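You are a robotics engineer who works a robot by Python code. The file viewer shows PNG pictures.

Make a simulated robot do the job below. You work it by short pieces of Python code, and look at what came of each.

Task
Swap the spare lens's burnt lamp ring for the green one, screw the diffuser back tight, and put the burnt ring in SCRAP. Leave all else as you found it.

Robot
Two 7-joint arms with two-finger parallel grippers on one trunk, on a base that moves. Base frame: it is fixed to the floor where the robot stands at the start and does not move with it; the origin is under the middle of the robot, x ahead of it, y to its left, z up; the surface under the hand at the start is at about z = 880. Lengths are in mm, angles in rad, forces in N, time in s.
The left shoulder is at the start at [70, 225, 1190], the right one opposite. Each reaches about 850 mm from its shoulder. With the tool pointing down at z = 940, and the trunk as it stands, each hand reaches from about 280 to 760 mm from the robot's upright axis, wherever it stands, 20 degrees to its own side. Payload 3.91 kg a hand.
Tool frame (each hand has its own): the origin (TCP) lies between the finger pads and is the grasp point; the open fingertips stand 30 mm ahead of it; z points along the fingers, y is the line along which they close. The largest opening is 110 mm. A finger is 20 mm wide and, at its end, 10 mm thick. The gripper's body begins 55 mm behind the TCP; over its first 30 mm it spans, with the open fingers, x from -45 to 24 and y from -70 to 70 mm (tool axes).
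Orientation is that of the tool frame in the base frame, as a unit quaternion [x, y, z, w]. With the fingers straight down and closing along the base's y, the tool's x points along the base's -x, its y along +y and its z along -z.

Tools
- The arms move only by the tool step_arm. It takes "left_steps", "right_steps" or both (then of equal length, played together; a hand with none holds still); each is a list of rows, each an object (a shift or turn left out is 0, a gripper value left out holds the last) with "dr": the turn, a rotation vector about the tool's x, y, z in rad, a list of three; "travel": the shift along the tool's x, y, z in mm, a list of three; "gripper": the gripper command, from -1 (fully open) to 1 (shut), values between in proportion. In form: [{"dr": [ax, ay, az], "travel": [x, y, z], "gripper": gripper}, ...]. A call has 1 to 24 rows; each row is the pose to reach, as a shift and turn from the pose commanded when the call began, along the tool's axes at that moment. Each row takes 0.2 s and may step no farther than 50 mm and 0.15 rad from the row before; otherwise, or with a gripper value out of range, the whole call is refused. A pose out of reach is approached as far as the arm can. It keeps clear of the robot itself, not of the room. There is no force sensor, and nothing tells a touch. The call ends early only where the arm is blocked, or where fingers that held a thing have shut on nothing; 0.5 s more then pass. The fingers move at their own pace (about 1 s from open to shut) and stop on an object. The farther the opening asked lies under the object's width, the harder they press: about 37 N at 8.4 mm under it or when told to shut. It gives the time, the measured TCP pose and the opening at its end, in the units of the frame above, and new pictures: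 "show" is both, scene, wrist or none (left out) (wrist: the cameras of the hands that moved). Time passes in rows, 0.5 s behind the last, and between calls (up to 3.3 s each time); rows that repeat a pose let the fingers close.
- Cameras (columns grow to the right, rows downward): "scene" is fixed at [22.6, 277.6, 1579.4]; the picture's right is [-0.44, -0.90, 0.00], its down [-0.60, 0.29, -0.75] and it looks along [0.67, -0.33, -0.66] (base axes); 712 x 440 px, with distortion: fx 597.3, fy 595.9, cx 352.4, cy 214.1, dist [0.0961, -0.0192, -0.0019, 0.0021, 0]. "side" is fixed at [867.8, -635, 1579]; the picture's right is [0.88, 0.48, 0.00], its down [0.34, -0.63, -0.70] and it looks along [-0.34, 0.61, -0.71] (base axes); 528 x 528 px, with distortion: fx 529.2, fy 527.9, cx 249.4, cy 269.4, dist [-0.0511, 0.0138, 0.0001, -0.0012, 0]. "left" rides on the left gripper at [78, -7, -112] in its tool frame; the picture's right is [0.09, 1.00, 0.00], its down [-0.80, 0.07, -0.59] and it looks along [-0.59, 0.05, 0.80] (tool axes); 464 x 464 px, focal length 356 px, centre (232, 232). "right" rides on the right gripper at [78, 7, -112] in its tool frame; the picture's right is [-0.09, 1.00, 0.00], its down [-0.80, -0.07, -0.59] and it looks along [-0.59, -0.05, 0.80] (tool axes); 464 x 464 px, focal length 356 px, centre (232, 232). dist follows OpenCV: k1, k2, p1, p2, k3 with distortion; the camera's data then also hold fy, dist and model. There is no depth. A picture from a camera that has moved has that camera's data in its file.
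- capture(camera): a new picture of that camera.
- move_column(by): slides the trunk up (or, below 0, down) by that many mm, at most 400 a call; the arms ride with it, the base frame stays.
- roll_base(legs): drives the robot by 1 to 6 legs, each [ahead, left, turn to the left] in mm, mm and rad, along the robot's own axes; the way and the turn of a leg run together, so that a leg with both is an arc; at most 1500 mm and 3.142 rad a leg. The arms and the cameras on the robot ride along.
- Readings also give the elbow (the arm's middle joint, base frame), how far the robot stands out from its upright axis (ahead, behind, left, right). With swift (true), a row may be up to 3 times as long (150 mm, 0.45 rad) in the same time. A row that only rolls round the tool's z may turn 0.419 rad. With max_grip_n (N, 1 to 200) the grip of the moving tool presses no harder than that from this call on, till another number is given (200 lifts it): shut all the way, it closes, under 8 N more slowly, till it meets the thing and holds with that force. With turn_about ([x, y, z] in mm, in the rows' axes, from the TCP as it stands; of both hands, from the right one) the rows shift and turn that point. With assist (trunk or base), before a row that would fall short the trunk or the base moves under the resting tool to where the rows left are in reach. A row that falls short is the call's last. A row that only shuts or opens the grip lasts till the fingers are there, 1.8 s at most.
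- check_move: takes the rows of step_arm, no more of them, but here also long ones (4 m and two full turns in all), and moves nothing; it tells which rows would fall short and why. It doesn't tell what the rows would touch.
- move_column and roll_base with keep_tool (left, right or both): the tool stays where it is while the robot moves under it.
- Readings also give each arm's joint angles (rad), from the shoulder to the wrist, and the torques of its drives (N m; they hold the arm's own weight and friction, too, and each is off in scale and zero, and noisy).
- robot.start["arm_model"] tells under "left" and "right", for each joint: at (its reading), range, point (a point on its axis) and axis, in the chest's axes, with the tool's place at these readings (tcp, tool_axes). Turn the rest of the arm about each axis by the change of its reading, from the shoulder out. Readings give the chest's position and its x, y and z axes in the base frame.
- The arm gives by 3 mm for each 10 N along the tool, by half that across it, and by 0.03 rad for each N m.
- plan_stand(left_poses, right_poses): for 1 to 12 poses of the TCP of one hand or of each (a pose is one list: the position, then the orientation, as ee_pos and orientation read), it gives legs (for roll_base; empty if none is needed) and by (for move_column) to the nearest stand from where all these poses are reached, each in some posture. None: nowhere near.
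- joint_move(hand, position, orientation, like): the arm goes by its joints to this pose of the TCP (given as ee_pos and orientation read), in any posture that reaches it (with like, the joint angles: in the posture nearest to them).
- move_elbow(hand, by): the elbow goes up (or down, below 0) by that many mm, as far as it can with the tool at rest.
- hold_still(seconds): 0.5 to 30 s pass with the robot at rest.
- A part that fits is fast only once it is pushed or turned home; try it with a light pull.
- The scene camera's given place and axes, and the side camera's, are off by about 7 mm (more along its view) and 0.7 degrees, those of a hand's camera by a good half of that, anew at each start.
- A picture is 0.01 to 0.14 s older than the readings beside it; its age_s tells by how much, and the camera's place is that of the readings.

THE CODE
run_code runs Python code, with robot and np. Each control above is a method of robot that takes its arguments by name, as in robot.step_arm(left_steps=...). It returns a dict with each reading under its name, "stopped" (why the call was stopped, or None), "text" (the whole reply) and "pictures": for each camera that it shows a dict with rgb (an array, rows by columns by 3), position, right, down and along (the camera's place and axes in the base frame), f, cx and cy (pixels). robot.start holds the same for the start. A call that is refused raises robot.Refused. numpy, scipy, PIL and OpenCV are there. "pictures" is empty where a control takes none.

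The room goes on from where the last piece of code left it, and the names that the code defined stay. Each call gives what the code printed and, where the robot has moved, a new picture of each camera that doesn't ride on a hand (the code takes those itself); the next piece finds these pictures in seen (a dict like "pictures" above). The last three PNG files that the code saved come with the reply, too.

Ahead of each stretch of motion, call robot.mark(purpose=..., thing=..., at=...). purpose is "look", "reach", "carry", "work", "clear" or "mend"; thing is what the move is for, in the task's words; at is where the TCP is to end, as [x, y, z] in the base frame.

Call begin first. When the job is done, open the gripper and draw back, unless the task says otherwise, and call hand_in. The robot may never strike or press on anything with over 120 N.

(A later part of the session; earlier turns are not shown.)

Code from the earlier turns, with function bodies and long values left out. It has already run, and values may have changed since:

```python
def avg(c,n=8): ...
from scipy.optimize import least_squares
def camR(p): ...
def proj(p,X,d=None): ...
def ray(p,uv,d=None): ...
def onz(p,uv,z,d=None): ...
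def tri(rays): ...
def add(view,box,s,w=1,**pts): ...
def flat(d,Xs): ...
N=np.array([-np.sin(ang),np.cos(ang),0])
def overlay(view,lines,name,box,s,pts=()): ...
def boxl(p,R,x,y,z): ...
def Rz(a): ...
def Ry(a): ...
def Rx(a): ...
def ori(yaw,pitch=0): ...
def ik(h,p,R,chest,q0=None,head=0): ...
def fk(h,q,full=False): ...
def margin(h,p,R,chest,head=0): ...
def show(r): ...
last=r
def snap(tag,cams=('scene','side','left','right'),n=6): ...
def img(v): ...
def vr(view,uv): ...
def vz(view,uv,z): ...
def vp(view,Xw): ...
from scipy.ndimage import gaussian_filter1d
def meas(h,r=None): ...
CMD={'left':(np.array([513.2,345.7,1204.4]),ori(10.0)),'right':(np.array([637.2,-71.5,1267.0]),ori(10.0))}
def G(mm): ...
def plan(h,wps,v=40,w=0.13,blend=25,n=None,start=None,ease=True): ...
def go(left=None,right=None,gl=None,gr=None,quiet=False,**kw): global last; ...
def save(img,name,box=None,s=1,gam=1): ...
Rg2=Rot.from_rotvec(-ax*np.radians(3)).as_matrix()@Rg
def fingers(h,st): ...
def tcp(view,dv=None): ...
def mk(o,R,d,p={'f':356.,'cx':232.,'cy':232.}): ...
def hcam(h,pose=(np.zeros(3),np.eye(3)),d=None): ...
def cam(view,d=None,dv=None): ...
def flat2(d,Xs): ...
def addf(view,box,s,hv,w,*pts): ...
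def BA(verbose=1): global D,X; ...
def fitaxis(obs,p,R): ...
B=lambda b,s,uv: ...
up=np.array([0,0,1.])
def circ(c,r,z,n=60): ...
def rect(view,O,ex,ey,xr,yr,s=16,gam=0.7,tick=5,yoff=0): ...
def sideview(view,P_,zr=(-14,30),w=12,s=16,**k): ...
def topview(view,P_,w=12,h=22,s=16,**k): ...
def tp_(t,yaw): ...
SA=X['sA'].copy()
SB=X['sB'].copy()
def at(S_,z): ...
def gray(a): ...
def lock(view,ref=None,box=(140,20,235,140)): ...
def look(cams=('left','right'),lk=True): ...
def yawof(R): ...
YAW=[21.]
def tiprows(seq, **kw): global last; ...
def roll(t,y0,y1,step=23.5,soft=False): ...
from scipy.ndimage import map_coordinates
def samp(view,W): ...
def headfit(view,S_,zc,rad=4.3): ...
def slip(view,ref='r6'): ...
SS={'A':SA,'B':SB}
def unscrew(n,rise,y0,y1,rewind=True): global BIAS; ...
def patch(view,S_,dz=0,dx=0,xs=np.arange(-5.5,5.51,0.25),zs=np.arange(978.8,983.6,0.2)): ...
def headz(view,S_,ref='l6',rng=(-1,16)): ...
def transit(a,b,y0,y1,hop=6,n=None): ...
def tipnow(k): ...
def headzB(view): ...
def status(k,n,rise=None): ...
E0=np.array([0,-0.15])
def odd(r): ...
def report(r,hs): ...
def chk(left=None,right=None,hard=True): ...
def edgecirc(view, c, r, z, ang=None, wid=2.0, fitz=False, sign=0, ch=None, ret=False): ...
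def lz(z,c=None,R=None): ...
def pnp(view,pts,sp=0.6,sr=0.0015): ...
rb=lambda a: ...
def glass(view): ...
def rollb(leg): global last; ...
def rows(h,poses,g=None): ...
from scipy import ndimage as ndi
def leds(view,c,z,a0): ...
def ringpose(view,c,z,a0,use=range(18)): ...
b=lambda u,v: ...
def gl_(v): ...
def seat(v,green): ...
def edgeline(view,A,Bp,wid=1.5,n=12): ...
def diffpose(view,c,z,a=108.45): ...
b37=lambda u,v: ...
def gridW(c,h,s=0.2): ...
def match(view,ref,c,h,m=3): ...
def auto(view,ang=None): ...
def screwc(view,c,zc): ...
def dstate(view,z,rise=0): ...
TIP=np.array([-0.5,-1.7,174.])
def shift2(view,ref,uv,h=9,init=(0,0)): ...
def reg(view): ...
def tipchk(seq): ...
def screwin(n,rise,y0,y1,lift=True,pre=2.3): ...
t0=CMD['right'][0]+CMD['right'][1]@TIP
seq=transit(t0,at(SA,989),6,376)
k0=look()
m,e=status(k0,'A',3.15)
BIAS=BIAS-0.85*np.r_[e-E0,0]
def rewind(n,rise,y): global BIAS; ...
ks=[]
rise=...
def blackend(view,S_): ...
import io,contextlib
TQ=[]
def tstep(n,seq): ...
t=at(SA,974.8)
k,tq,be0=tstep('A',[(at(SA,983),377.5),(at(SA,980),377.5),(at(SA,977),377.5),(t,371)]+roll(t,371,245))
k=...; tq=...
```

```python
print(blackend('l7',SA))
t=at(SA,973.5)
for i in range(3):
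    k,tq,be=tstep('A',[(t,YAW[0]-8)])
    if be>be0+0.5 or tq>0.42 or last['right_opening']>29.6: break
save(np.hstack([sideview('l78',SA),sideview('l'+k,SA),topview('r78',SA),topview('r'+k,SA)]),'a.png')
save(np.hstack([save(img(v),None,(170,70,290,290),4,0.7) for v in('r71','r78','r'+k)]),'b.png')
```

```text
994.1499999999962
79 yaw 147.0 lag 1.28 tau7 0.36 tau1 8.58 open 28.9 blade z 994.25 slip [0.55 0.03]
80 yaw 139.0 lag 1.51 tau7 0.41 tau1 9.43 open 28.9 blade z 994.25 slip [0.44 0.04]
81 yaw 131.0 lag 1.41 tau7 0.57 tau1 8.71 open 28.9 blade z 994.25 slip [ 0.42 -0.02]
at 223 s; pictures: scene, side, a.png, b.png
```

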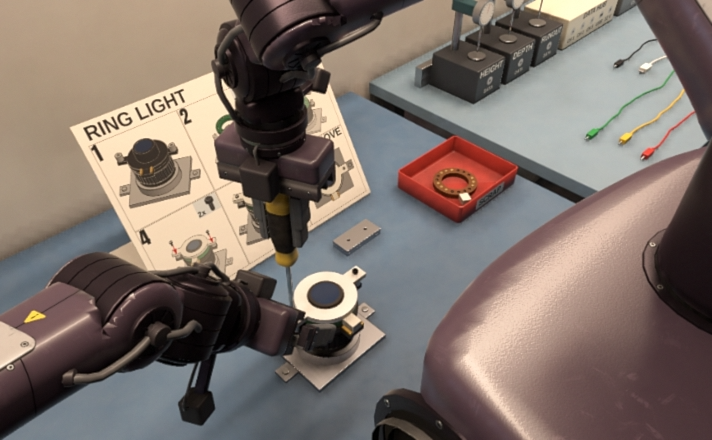

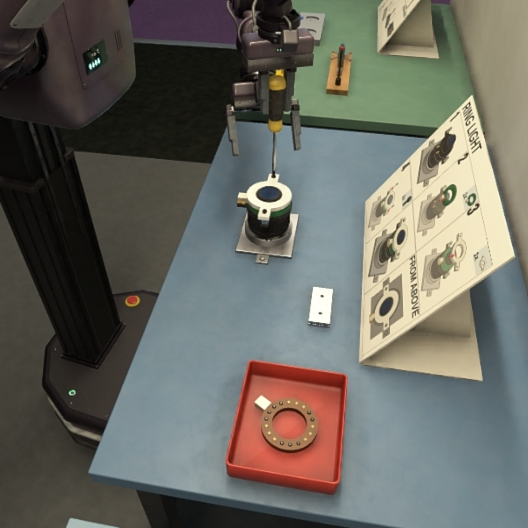

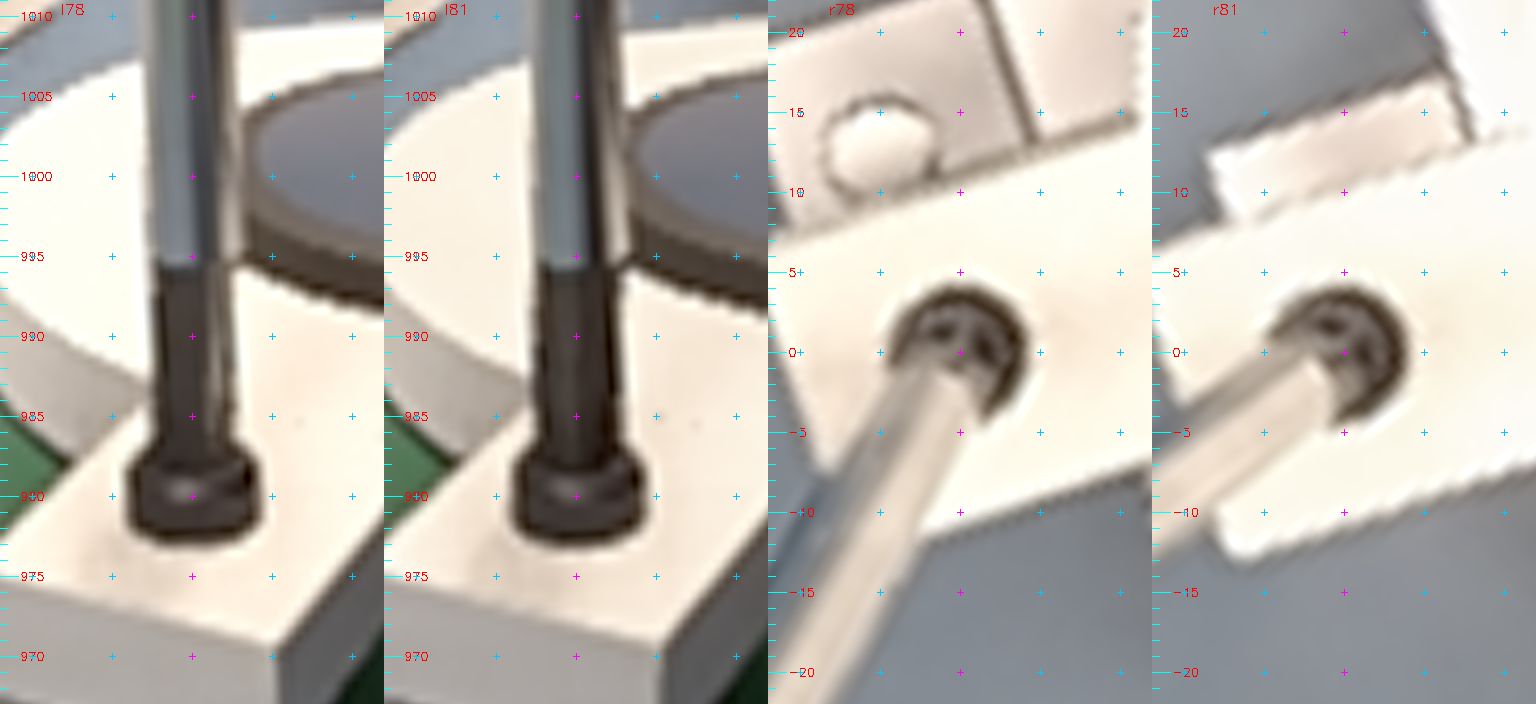

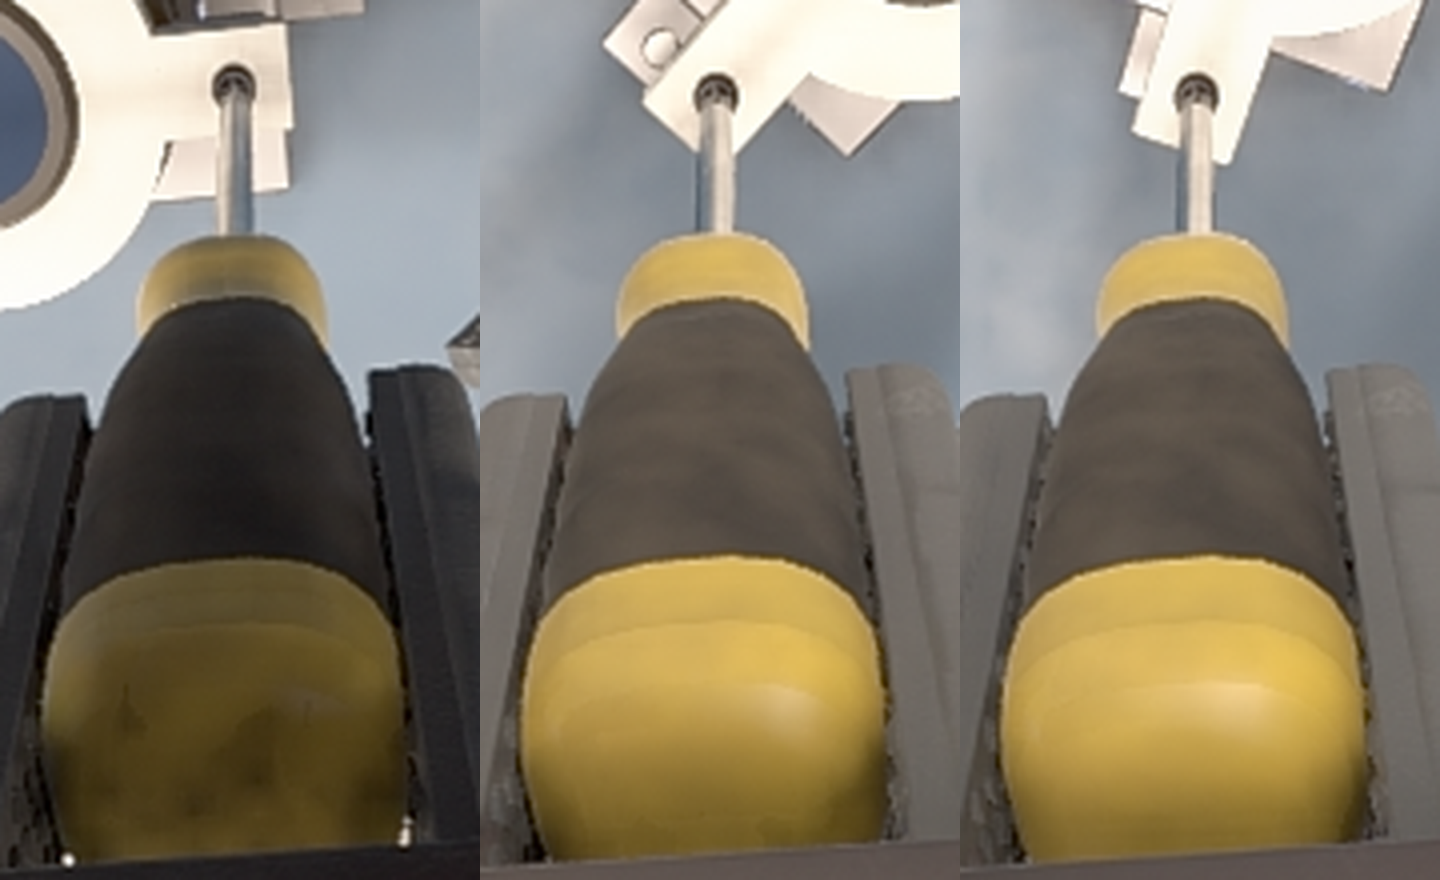

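```python
k,tq,be=tstep('A',[(at(SA,976),YAW[0]+3)])
```

```text
82 yaw 134.0 lag 0.42 tau7 -0.09 tau1 9.92 open 28.9 blade z 994.25 slip [ 0.46 -0.01]
at 223 s; pictures: scene, side
```

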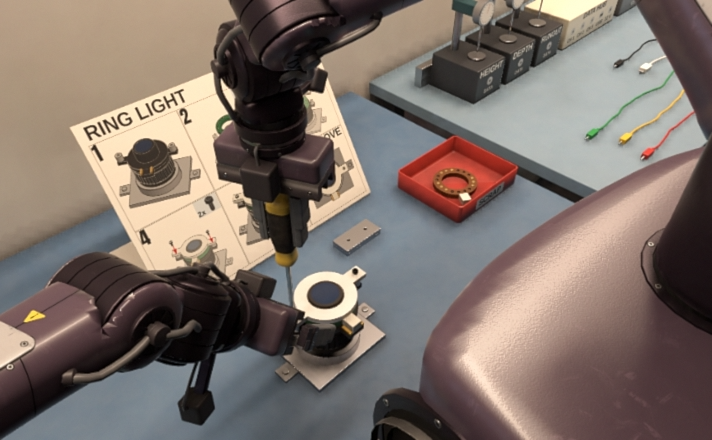

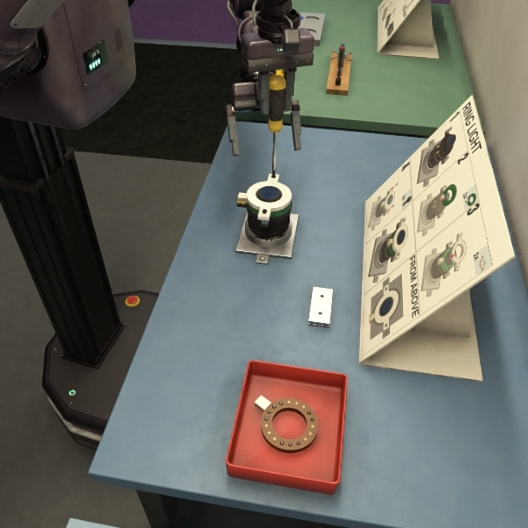

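```python
robot.mark(purpose='reach',thing='diffuser screw',at=list(map(float,tp_(at(SB,988),4)[0])))
a0=[(at(SA,980),134),(at(SA,984),134),(at(SA,987),134)]
BIAS=BIAS+np.array([-1.0,0,0])
seq=a0+transit(a0[-1][0],at(SB,988),134,364); tipchk(seq); tiprows(seq,swift=True)
k0=look(); m,e=status(k0,'B',2.35); assert np.linalg.norm(e)<2.2
BIAS=BIAS-0.85*np.r_[e-E0,0]
robot.mark(purpose='work',thing='diffuser screw',at=list(map(float,tp_(at(SB,979),4)[0])))
rise=2.35; ks=[]
for i,(y0,y1) in enumerate([(364,6),(364,6),(364,184)]):
    if i: rewind('B',rise,y0)
    k,r2=screwin('B',rise,y0,y1); ks.append(k); rise-=0.78*(y0-y1)/360
    if abs(r2-rise)>0.5: break
save(np.hstack([sideview('l'+k,SB) for k in ks]+[sideview('l'+k,SA)]),'a.png')
```

```text
t 226.5 stopped None chest [73.9, 19.7, 1279.6]
  right [ 534.5   23.3 1160.8] err [-3.25 -0.49 -1.7 ] deg [-0.35  0.1   0.36] open 28.9 
    q [2.639, 0.162, -2.447, 1.861, -0.688, 0.845, -3.014] tau [11.49, 2.43, 4.42, -5.4, -0.18, 0.25, -0.02]
view 83 shift [0.31 0.04]
83 B rise 2.20 tip-screw [0.42 1.52] tipz 986.9 slip [ 0.68 -0.18]
t 231.2 stopped None chest [73.8, 19.2, 1279.4]
  right [ 533.    20.  1161.9] err [-4.34 -2.35  0.33] deg [-0.34 -0.02  0.19] open 28.9 
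    q [2.286, 0.382, -1.99, 1.78, -1.314, 0.613, 2.967] tau [12.52, 0.22, 7.64, -3.7, -0.1, 0.2, -0.05]
view 84 shift [ 1.   -0.54]
84 B rise 1.25 tip-screw [-0.46 -0.61] tipz 986.8 slip [ 0.57 -0.28]
t 235.2 stopped None chest [73.8, 19.7, 1279.1]
  right [ 532.4   21.6 1161.6] err [-5.   -0.77  0.03] deg [-0.45 -0.25  0.59] open 28.9 
    q [2.648, 0.166, -2.449, 1.874, -0.682, 0.84, -3.012] tau [10.67, 2.92, 4.16, -4.87, -0.21, 0.15, 0.05]
view 85 shift [ 0.22 -0.13]
85 B rise 0.95 tip-screw [-1.28  0.08] tipz 987.0 slip [ 0.59 -0.34]
t 239.7 stopped None chest [73.9, 19.4, 1279.1]
  right [ 533.6   20.5 1159.7] err [-4.77 -1.67 -1.1 ] deg [-0.34 -0.13  0.65] open 28.9 
    q [2.297, 0.374, -2.007, 1.778, -1.299, 0.621, 2.964] tau [12.76, -0.09, 8.24, -3.76, -0.17, 0.22, 0.02]
view 86 shift [ 0.83 -0.4 ]
86 B rise 0.55 tip-screw [ 0.49 -0.61] tipz 985.4 slip [ 0.58 -0.53]
t 243.5 stopped None chest [73.1, 20.0, 1282.6]
  right [ 532.2   21.6 1161.2] err [-6.22 -0.59  0.4 ] deg [-0.34 -0.13  0.59] open 28.9 
    q [2.646, 0.161, -2.457, 1.873, -0.67, 0.838, -3.007] tau [10.79, 2.57, 3.49, -5.06, 0.02, 0.16, -0.1]
view 87 shift [0.95 0.32]
87 B rise 0.37 tip-screw [-1.22  0.19] tipz 986.6 slip [ 0.67 -0.59]
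t 246.8 stopped None chest [72.7, 19.1, 1281.6]
  right [ 536.7   19.1 1159.7] err [-3.93  0.51 -0.71] deg [-0.34 -0.01  0.36] open 28.9 
    q [2.342, 0.361, -2.07, 1.785, -1.239, 0.651, -0.127] tau [12.84, 0.99, 6.85, -4.51, -0.21, 0.12, -0.01]
view 88 shift [ 0.63 -0.02]
88 B rise 0.30 tip-screw [ 4.15 -1.36] tipz 985.7 slip [ 0.59 -0.26]
at 247 s; pictures: scene, side, a.png
```

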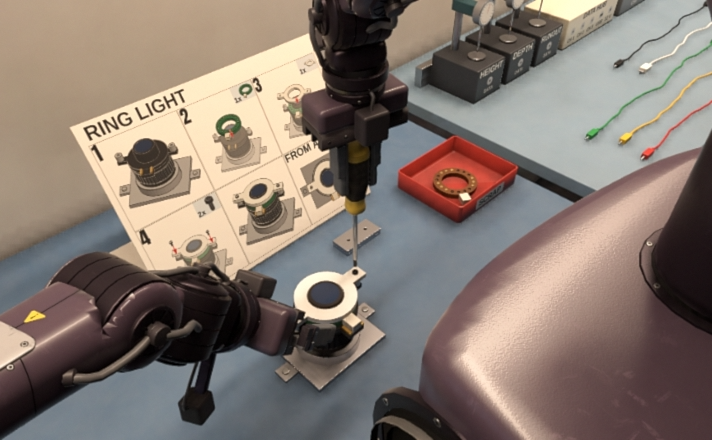

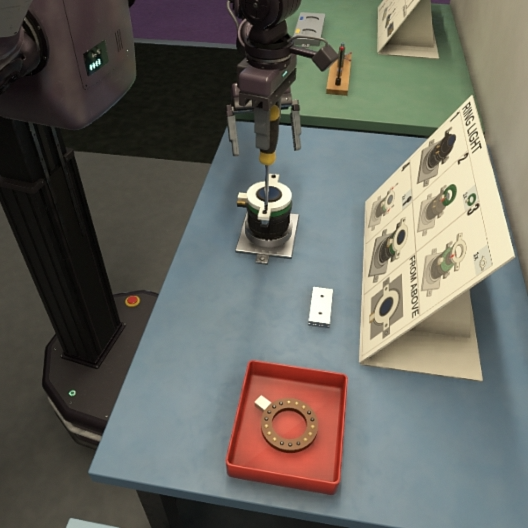

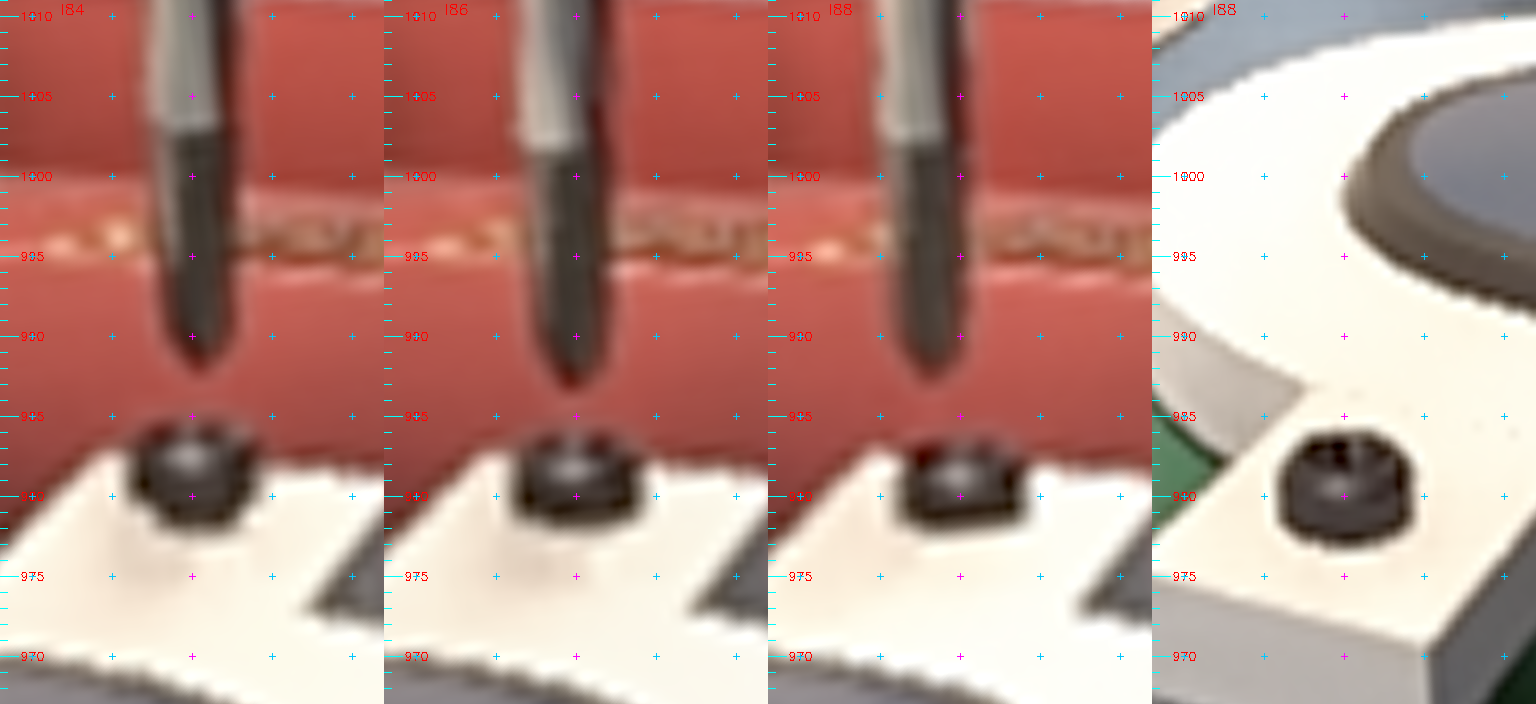

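```python
e2=np.array([3.8,-1.2])
seq=roll(at(SB,985.9),YAW[0],364); tipchk(seq); tiprows(seq); e1=status(look(),'B',0.35)[1]-E0
assert np.linalg.norm(e1)<2.5
TIP=TIP+CMD['right'][1].T@np.r_[(e1-e2)/2,0]; BIAS=BIAS-np.r_[(e1+e2)/2,0]; print(TIP,BIAS)
t=at(SB,974)
k,tq,be0=tstep('B',[(at(SB,984.5),364),(at(SB,982.5),364),(at(SB,980),364),(at(SB,977),364),(t,358)]+roll(t,358,205))
while tq<0.2 and YAW[0]>90 and be0<995.3:
    k,tq,be=tstep('B',[(t,YAW[0]-20)])
    if be>be0+0.7: break
save(np.hstack([sideview('l20',SB),sideview('l'+k,SB),topview('r'+k,SB)]),'a.png')
```

```text
t 249.1 stopped None chest [72.6, 19.0, 1281.4]
  right [ 535.1   20.4 1160. ] err [-4.3  -1.51 -0.4 ] deg [-0.45 -0.25  0.24] open 28.9 
    q [2.644, 0.161, -2.457, 1.866, -0.677, 0.841, -3.009] tau [11.13, 2.09, 4.64, -5.28, -0.18, 0.13, 0.08]
view 89 shift [ 0.24 -0.2 ]
89 B rise 0.25 tip-screw [ 1.47 -0.43] tipz 985.5 slip [ 0.66 -0.43]
[  0.63  -1.16 174.  ] [2.98 1.07 0.5 ]
90 yaw 205.0 lag 0.71 tau7 -0.07 tau1 9.46 open 28.9 blade z 994.25 slip [ 0.46 -0.55]
91 yaw 185.0 lag 0.60 tau7 0.03 tau1 9.14 open 28.9 blade z 994.15 slip [ 0.63 -0.49]
92 yaw 165.0 lag 0.39 tau7 0.13 tau1 9.69 open 28.9 blade z 994.35 slip [ 0.73 -0.47]
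93 yaw 145.0 lag 0.89 tau7 0.3 tau1 9.51 open 28.9 blade z 994.20 slip [ 0.66 -0.6 ]
at 254 s; pictures: scene, side, a.png
```

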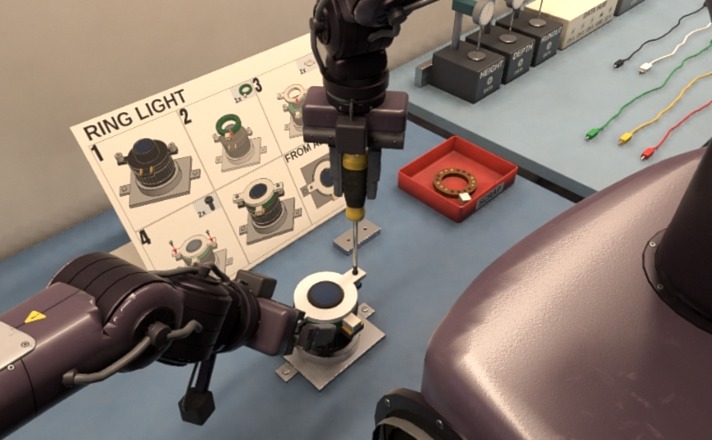

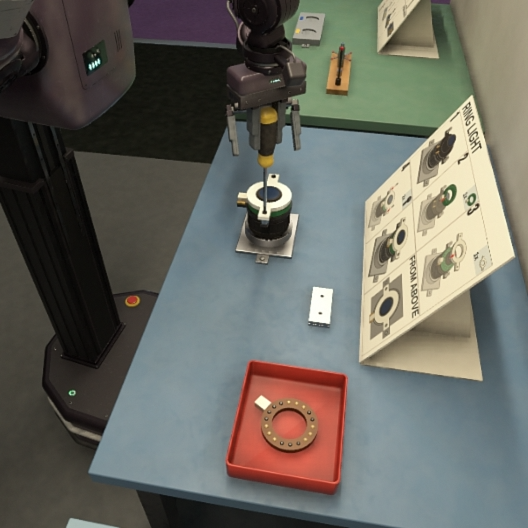

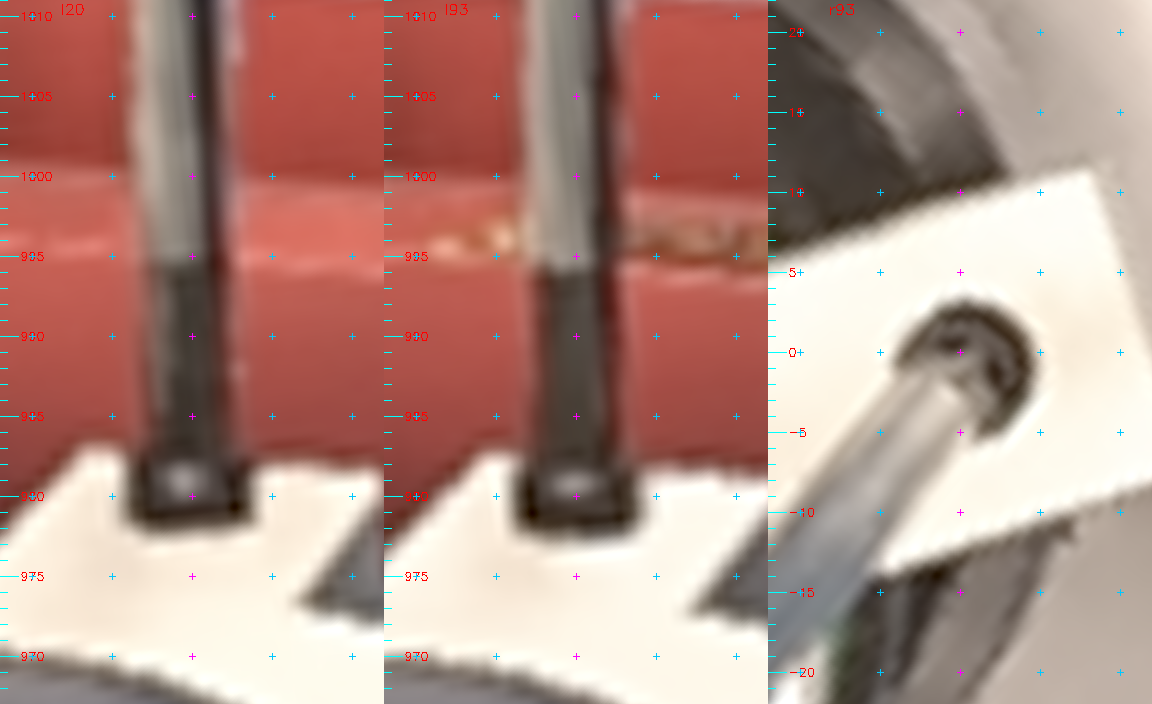

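```python
t=at(SB,973.3)
k,tq,be=tstep('B',[(t,138),(t,131)])
if tq<0.52 and be<994.9: k,tq,be=tstep('B',[(t,123)])
if tq<0.47 and be<994.9: k,tq,be=tstep('B',[(t,117)])
```

```text
94 yaw 131 lag 1.08 tau7 0.41 tau1 8.52 open 28.9 blade z 994.10 slip [ 0.6  -0.55]
95 yaw 123 lag 1.40 tau7 0.47 tau1 8.71 open 28.9 blade z 994.20 slip [ 0.53 -0.76]
at 255 s; pictures: scene, side
```

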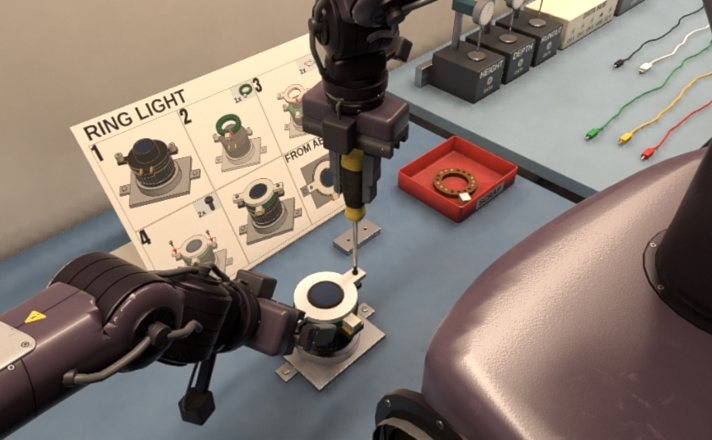

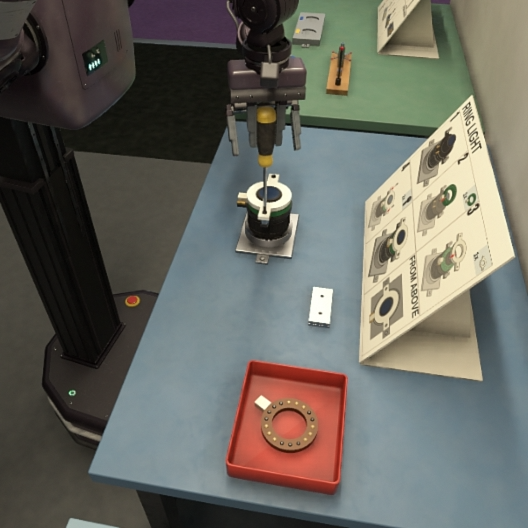

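```python
def eccm(view,ref,box,init,mask=None):
    x0,y0,x1,y1=box; A=ndi.gaussian_filter(gray(img(ref)),0.8); Bm=ndi.spline_filter(ndi.gaussian_filter(gray(img(view)),0.8))
    yy,xx=np.mgrid[y0:y1,x0:x1]; m=np.ones(yy.shape,bool) if mask is None else mask(xx+.5,yy+.5); yy,xx=yy[m],xx[m]; a=A[yy,xx]
    s=least_squares(lambda x:x[2]*map_coordinates(Bm,[yy+x[1],xx+x[0]],order=3,prefilter=False)+x[3]-a,[init[0],init[1],1,0],diff_step=None,x_scale=[1,1,.1,10],loss='soft_l1',f_scale=8,jac='3-point') if 0 else None
    Bm=Bm.astype(np.float64)
    s=least_squares(lambda x:x[2]*map_coordinates(Bm,[yy+x[1],xx+x[0]],order=3,prefilter=False)+x[3]-a,[init[0],init[1],1,0],x_scale=[1,1,.1,10],loss='soft_l1',f_scale=8)
    return s.x[:2]
ref='l22'; hc=vp(ref,np.r_[SA[:2],983.6]); ppm=(vp(ref,np.r_[SA[:2],984.6])-hc)[1]; print(hc,ppm)
hb=(int(hc[0])-11,int(hc[1])-4,int(hc[0])+12,int(hc[1])+9); mk_=lambda x,y:((y<hc[1]+3.5)|(np.abs(x-hc[0]+1)>5))&((y>hc[1]-1)|(np.abs(x-hc[0])>5.5))
res={}
for i in [6,9,10,11,12,13,14,15,16,17,18,19,20,21,22,23,24,25,26,27,28,29,61,62,63,64,65,66,67,68,69,70,71,83,84,85,86,87,88,89,90,91,92,93,94,95]:
    v='l%d'%i; ini=vp(v,X['eAf'])-vp(ref,X['eAf']); r0=headz(v,SA,rng=(-1,4))
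    se=eccm(v,ref,(228,103,287,131),ini,lambda x,y:np.hypot(x-hc[0],y-hc[1]+6)>12); sh=eccm(v,ref,hb,ini+[0,(r0-3.1)*ppm],mk_); sn=eccm(v,ref,(190,154,235,176),ini)
    res[i]=((sh[1]-se[1])/ppm,(sh[1]-sn[1])/ppm,(sh[1]-ini[1])/ppm)
for nm,ii in [('init',[6]),('.75',[9,10]),('1.75',[11,12]),('2.75',[13,14]),('3.75',[15,16]),('top',range(17,30)),('top2',[61,62,63]),('in1',[64,65]),('in2',[66,67]),('in3',[68,69]),('in3.5',[70,71]),('tight',range(83,96))]:
    a=np.array([res[i] for i in ii]); print(nm,a.mean(0).round(3).tolist(),a.std(0).round(3).tolist())
save(np.hstack([topview(v,SB,w=7,h=7,s=24,gam=0.5) for v in('r19','r20','r22','r95')]),'a.png')
```

```text
[257.11 141.62] 1.6873956511450103
init [-3.319, -3.171, -3.281] [0.0, 0.0, 0.0]
.75 [-2.751, -2.727, -2.714] [0.007, 0.005, 0.0]
1.75 [-1.982, -1.916, -1.951] [0.041, 0.023, 0.062]
2.75 [-1.149, -1.063, -1.107] [0.015, 0.048, 0.011]
3.75 [-0.237, -0.119, -0.197] [0.022, 0.037, 0.008]
top [-0.023, -0.004, 0.009] [0.035, 0.025, 0.038]
top2 [-0.085, 0.398, -0.075] [0.074, 0.03, 0.045]
in1 [-0.746, -0.193, -0.674] [0.012, 0.023, 0.006]
in2 [-1.857, -1.308, -1.819] [0.009, 0.025, 0.012]
in3 [-2.607, -2.121, -2.587] [0.021, 0.024, 0.021]
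in3.5 [-2.998, -2.442, -2.956] [0.01, 0.002, 0.019]
tight [-3.326, -2.762, -3.345] [0.024, 0.058, 0.034]
at 255 s; pictures: a.png
```

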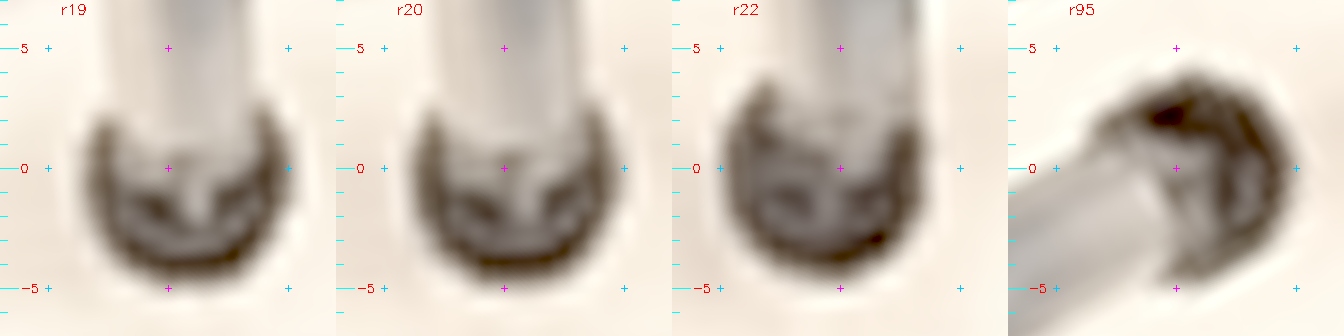

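```python
robot.mark(purpose='clear',thing='diffuser screw',at=list(map(float,tp_(at(SB,990),126)[0])))
tiprows([(at(SB,975.5),126),(at(SB,979),126),(at(SB,984),126),(at(SB,992),126)])
k=look(('left','right','scene','side')); print(slip('r'+k))
save(np.hstack([sideview('l6',SA),sideview('l'+k,SA),sideview('l6',SB),sideview('l'+k,SB)])[250:],'a.png'); save(np.vstack([save(img(v),None,(120,60,310,205),5,0.7)[::-1,::-1] for v in('l6','l'+k)]),'b.png')
pr5,Rr5=tcp('r5'); pl5,Rl5=tcp('l5'); print(pr5,pl5,tcp('l4')[0])
HR=(pr5+np.array([3.2,1.8,0.6]),ori(46.7)); RL2=ori(-50.45,102); HL=((pl5+tcp('l4')[0])/2+np.array([0,0.3,-2.3]),RL2)
pr=plan('right',[HR],n=12)
pl=[CMD['left']]*3+plan('left',[((490,110,1100),ori(-52,70)),(HL[0]-RL2[:,2]*60,RL2),(HL[0]-RL2[:,2]*12,RL2)],blend=30)+[HL]
chk(pl,pr)
robot.mark(purpose='carry',thing='screwdriver',at=list(map(float,HR[0])))
go(pl,pr,gl=[None]*3+[G(56)]); YAW[0]=46.7
k=look(('left','right','scene','side'),False)
save(np.vstack([np.hstack([save(img(h+v),None,(120,60,350,290),2.6,0.7) for v in('5',k)]) for h in 'lr']),'c.png')
print(tcp('r'+k)[0]-pr5,tcp('l'+k)[0]-pl5)
```

```text
t 256.3 stopped None chest [73.1, 19.0, 1280.0]
  right [ 532.2   20.3 1164.9] err [-3.87 -0.52 -1.6 ] deg [-0.56 -0.1   0.51] open 28.9 
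    q [2.342, 0.36, -2.04, 1.789, -1.267, 0.656, 0.89] tau [12.08, -0.03, 7.56, -4.3, -0.04, 0.12, -0.05]
view 96 shift [ 0.39 -0.6 ]
[ 0.57 -0.56]
[ 574.09  -38.1  1216.46] [ 559.17  -22.81 1162.22] [ 559.11  -22.84 1161.96]
15 rows: every row is in reach
t 260.3 stopped None chest [74.0, 17.7, 1280.1]
  left [ 559.8  -21.6 1162.2] err [0.66 0.93 2.41] deg [-0.29  0.23  0.38] open 55.5 
    q [1.304, 0.571, -1.913, 1.972, 0.7, -0.209, 1.11] tau [14.19, -0.64, 8.98, 4.17, 1.58, 0.44, -0.02]
  right [ 574.1  -36.  1216.5] err [-3.19  0.3  -0.56] deg [-0.35  0.22  0.33] open 28.9 
    q [2.484, 0.401, -2.199, 1.662, -1.325, 0.796, 2.009] tau [12.38, -1.03, 6.68, -4.64, -0.26, 0.12, 0.0]
view 97
[0.13 1.88 0.38] [0.55 0.53 0.  ]
at 260 s; pictures: scene, side, a.png, b.png, c.png
```

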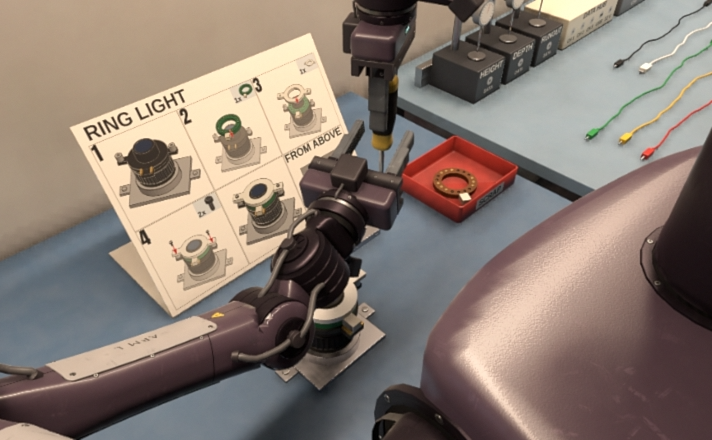

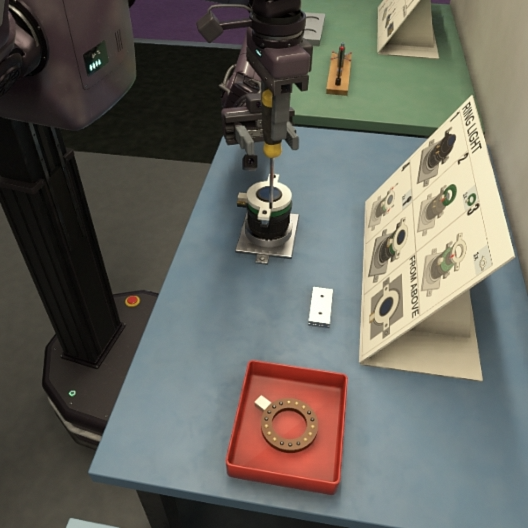

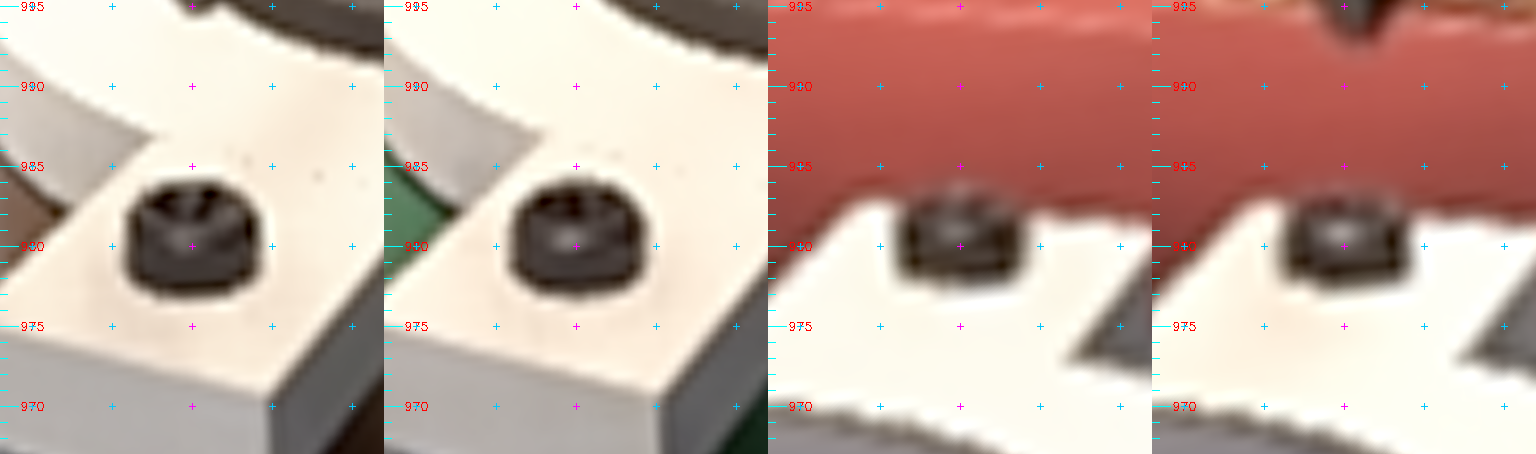

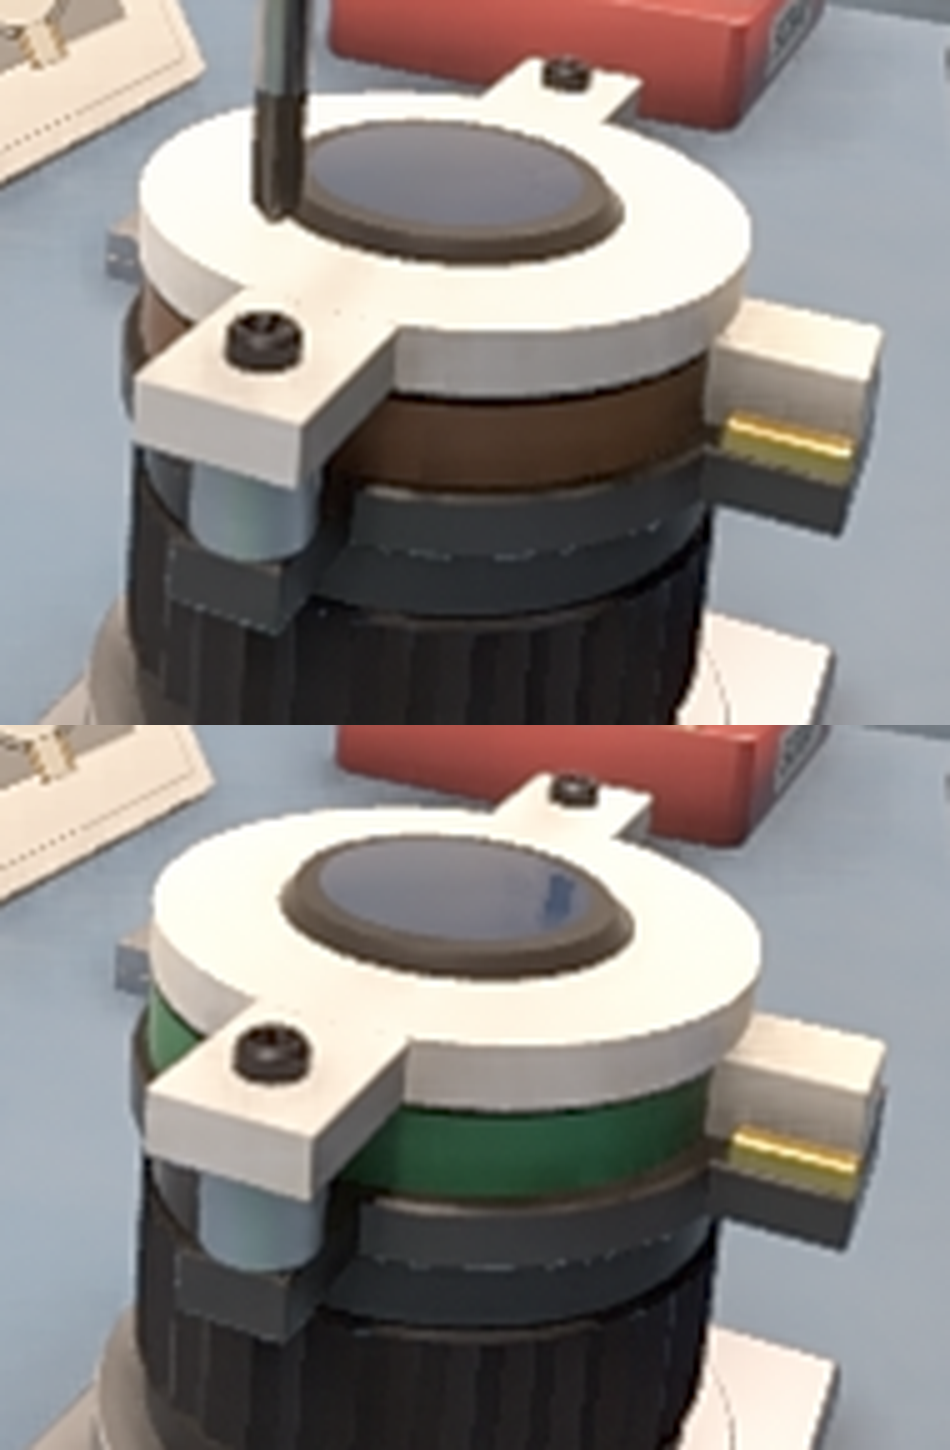

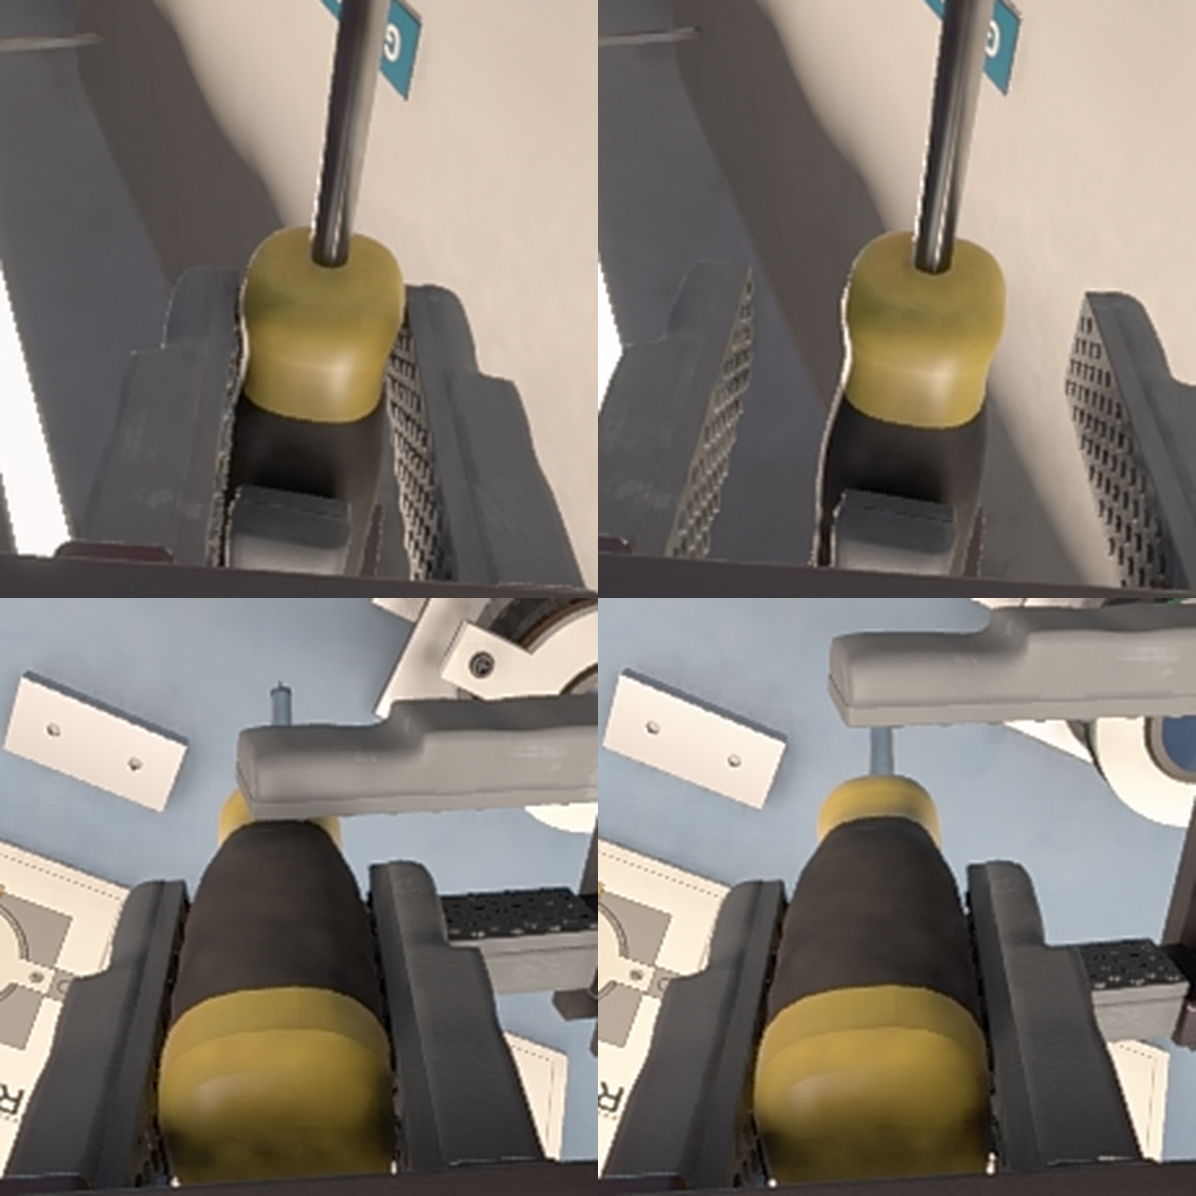

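```python
go([CMD['left']],gl=1,max_grip_n=200)
assert 24.5<last['left_opening']<28
robot.mark(purpose='clear',thing='screwdriver',at=list(map(float,HR[0]+up*84)))
go(right=[CMD['right']],gr=G(52),quiet=True)
pr=plan('right',[(HR[0]+up*84,HR[1])],v=32); chk(right=pr); go(right=pr)
print(last['left_opening'])
p3,R3=tcp('l3'); RP=Rz(-0.45)@Rg2; pp=p3+np.array([-0.3,0,-2.2])+N*5; print(pp)
wl=[((560,170,1150),ori(-20,78)),((610,324,1085),ori(20,35)),(pp-RP[:,2]*70+N*5,RP),(pp-RP[:,2]*8,RP)]
pl=plan('left',wl,v=36,w=0.125,blend=50)+[(pp,RP)]
chk(pl)
robot.mark(purpose='carry',thing='screwdriver',at=list(map(float,pp)))
go(pl,[CMD['right']],gr=[None]*3+[-1])
k=look(('left','scene','side'),False)
save(np.hstack([save(img('l'+v),None,(0,0,350,290),2,0.7) for v in('3',k)]),'a.png'); print(tcp('l'+k)[0]-p3)
```

```text
t 261.8 stopped None chest [74.0, 17.7, 1280.1]
  left [ 560.3  -21.2 1162. ] err [1.16 1.33 2.21] deg [-0.26  0.47  0.25] open 26.4 
    q [1.306, 0.572, -1.911, 1.972, 0.691, -0.204, 1.119] tau [14.14, -0.93, 9.09, 5.52, 1.29, 0.83, -0.03]
4 rows: every row is in reach
t 264.2 stopped None chest [74.0, 17.6, 1279.8]
  right [ 575.8  -36.  1301.5] err [-1.49  0.3   0.44] deg [-0.36 -0.03  0.18] open 52.3 
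    q [2.7, 0.227, -2.379, 1.506, -1.33, 1.091, 1.861] tau [11.04, 0.96, 4.02, -5.12, -0.24, 0.08, 0.01]
26.4
[702.18 355.98 912.71]
21 rows: every row is in reach
t 269.5 stopped None chest [74.6, 17.9, 1279.2]
  left [701.4 354.4 914.5] err [-0.78 -1.58  1.79] deg [-0.18  0.31  0.15] open 26.4 
    q [1.449, 0.419, -1.747, 0.864, -1.094, -0.075, 2.307] tau [22.47, 0.42, 6.93, 0.23, 0.29, -0.23, 0.02]
  right [ 575.4  -35.7 1301.2] err [-1.89  0.6   0.14] deg [0.   0.   0.22] open 110.0 
    q [2.702, 0.237, -2.372, 1.513, -1.332, 1.087, 1.861] tau [11.46, 1.1, 4.41, -4.73, -0.05, 0.06, 0.04]
view 98
[-2.86  3.75 -0.54]
at 270 s; pictures: scene, side, a.png
```

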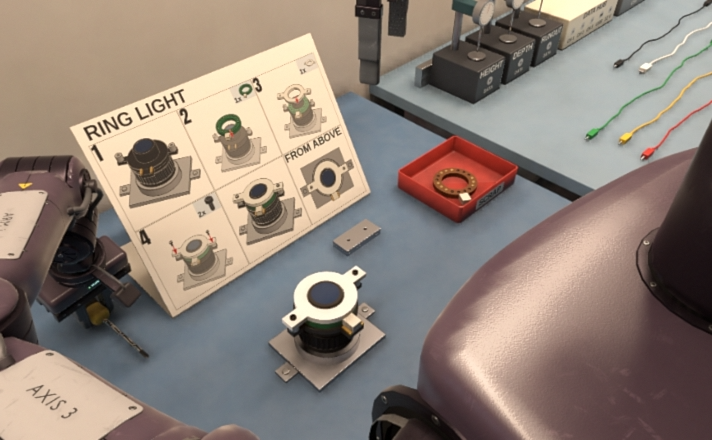

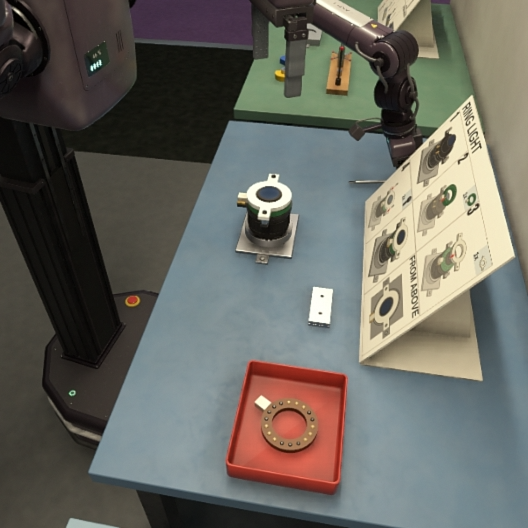

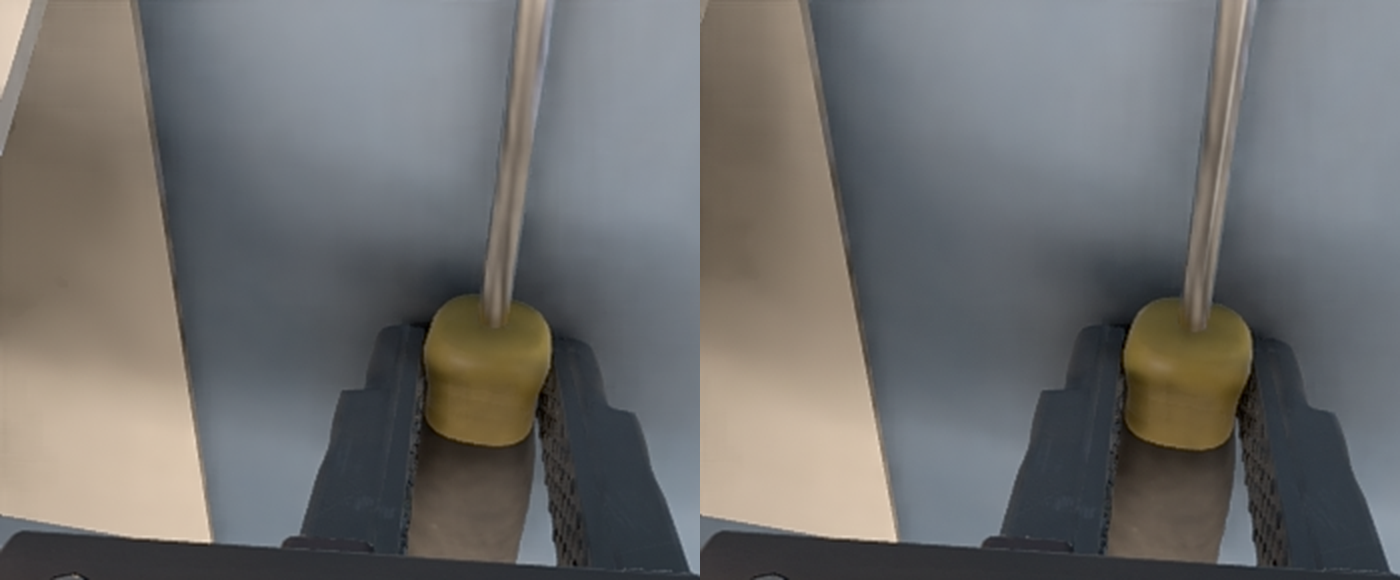

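```python
end=np.array([545,375,1130.])
robot.mark(purpose='clear',thing='screwdriver',at=list(map(float,end)))
go([CMD['left']],gl=G(50),quiet=True)
pl=plan('left',[(pp-RP[:,2]*75+N*3,RP),(end,ori(20,5))],blend=40); chk(pl)
go(pl,gl=[None]*4+[-1])
k=look(('left','right','scene','side'),False)
save(np.vstack([save(img(v),None,(30,100,560,440),2) for v in('sc1','sc'+k)]),'a.png')
save(np.hstack([save(img(v),None,(200,90,528,510),2) for v in('si1','si'+k)]),'b.png')
save(img('r'+k),'c.png',(200,0,464,180),4)
```

```text
8 rows: every row is in reach
t 272.6 stopped None chest [75.0, 20.0, 1281.8]
  left [ 543.7  374.6 1131.1] err [-1.3 -0.4  1.1] deg [-0.23  0.19  0.28] open 110.1 
    q [2.25, 0.768, -2.168, 1.655, -1.384, 0.389, 2.552] tau [15.65, -3.93, 8.0, -2.69, -0.13, -0.05, -0.02]
view 99
at 273 s; pictures: scene, side, a.png, b.png, c.png
```

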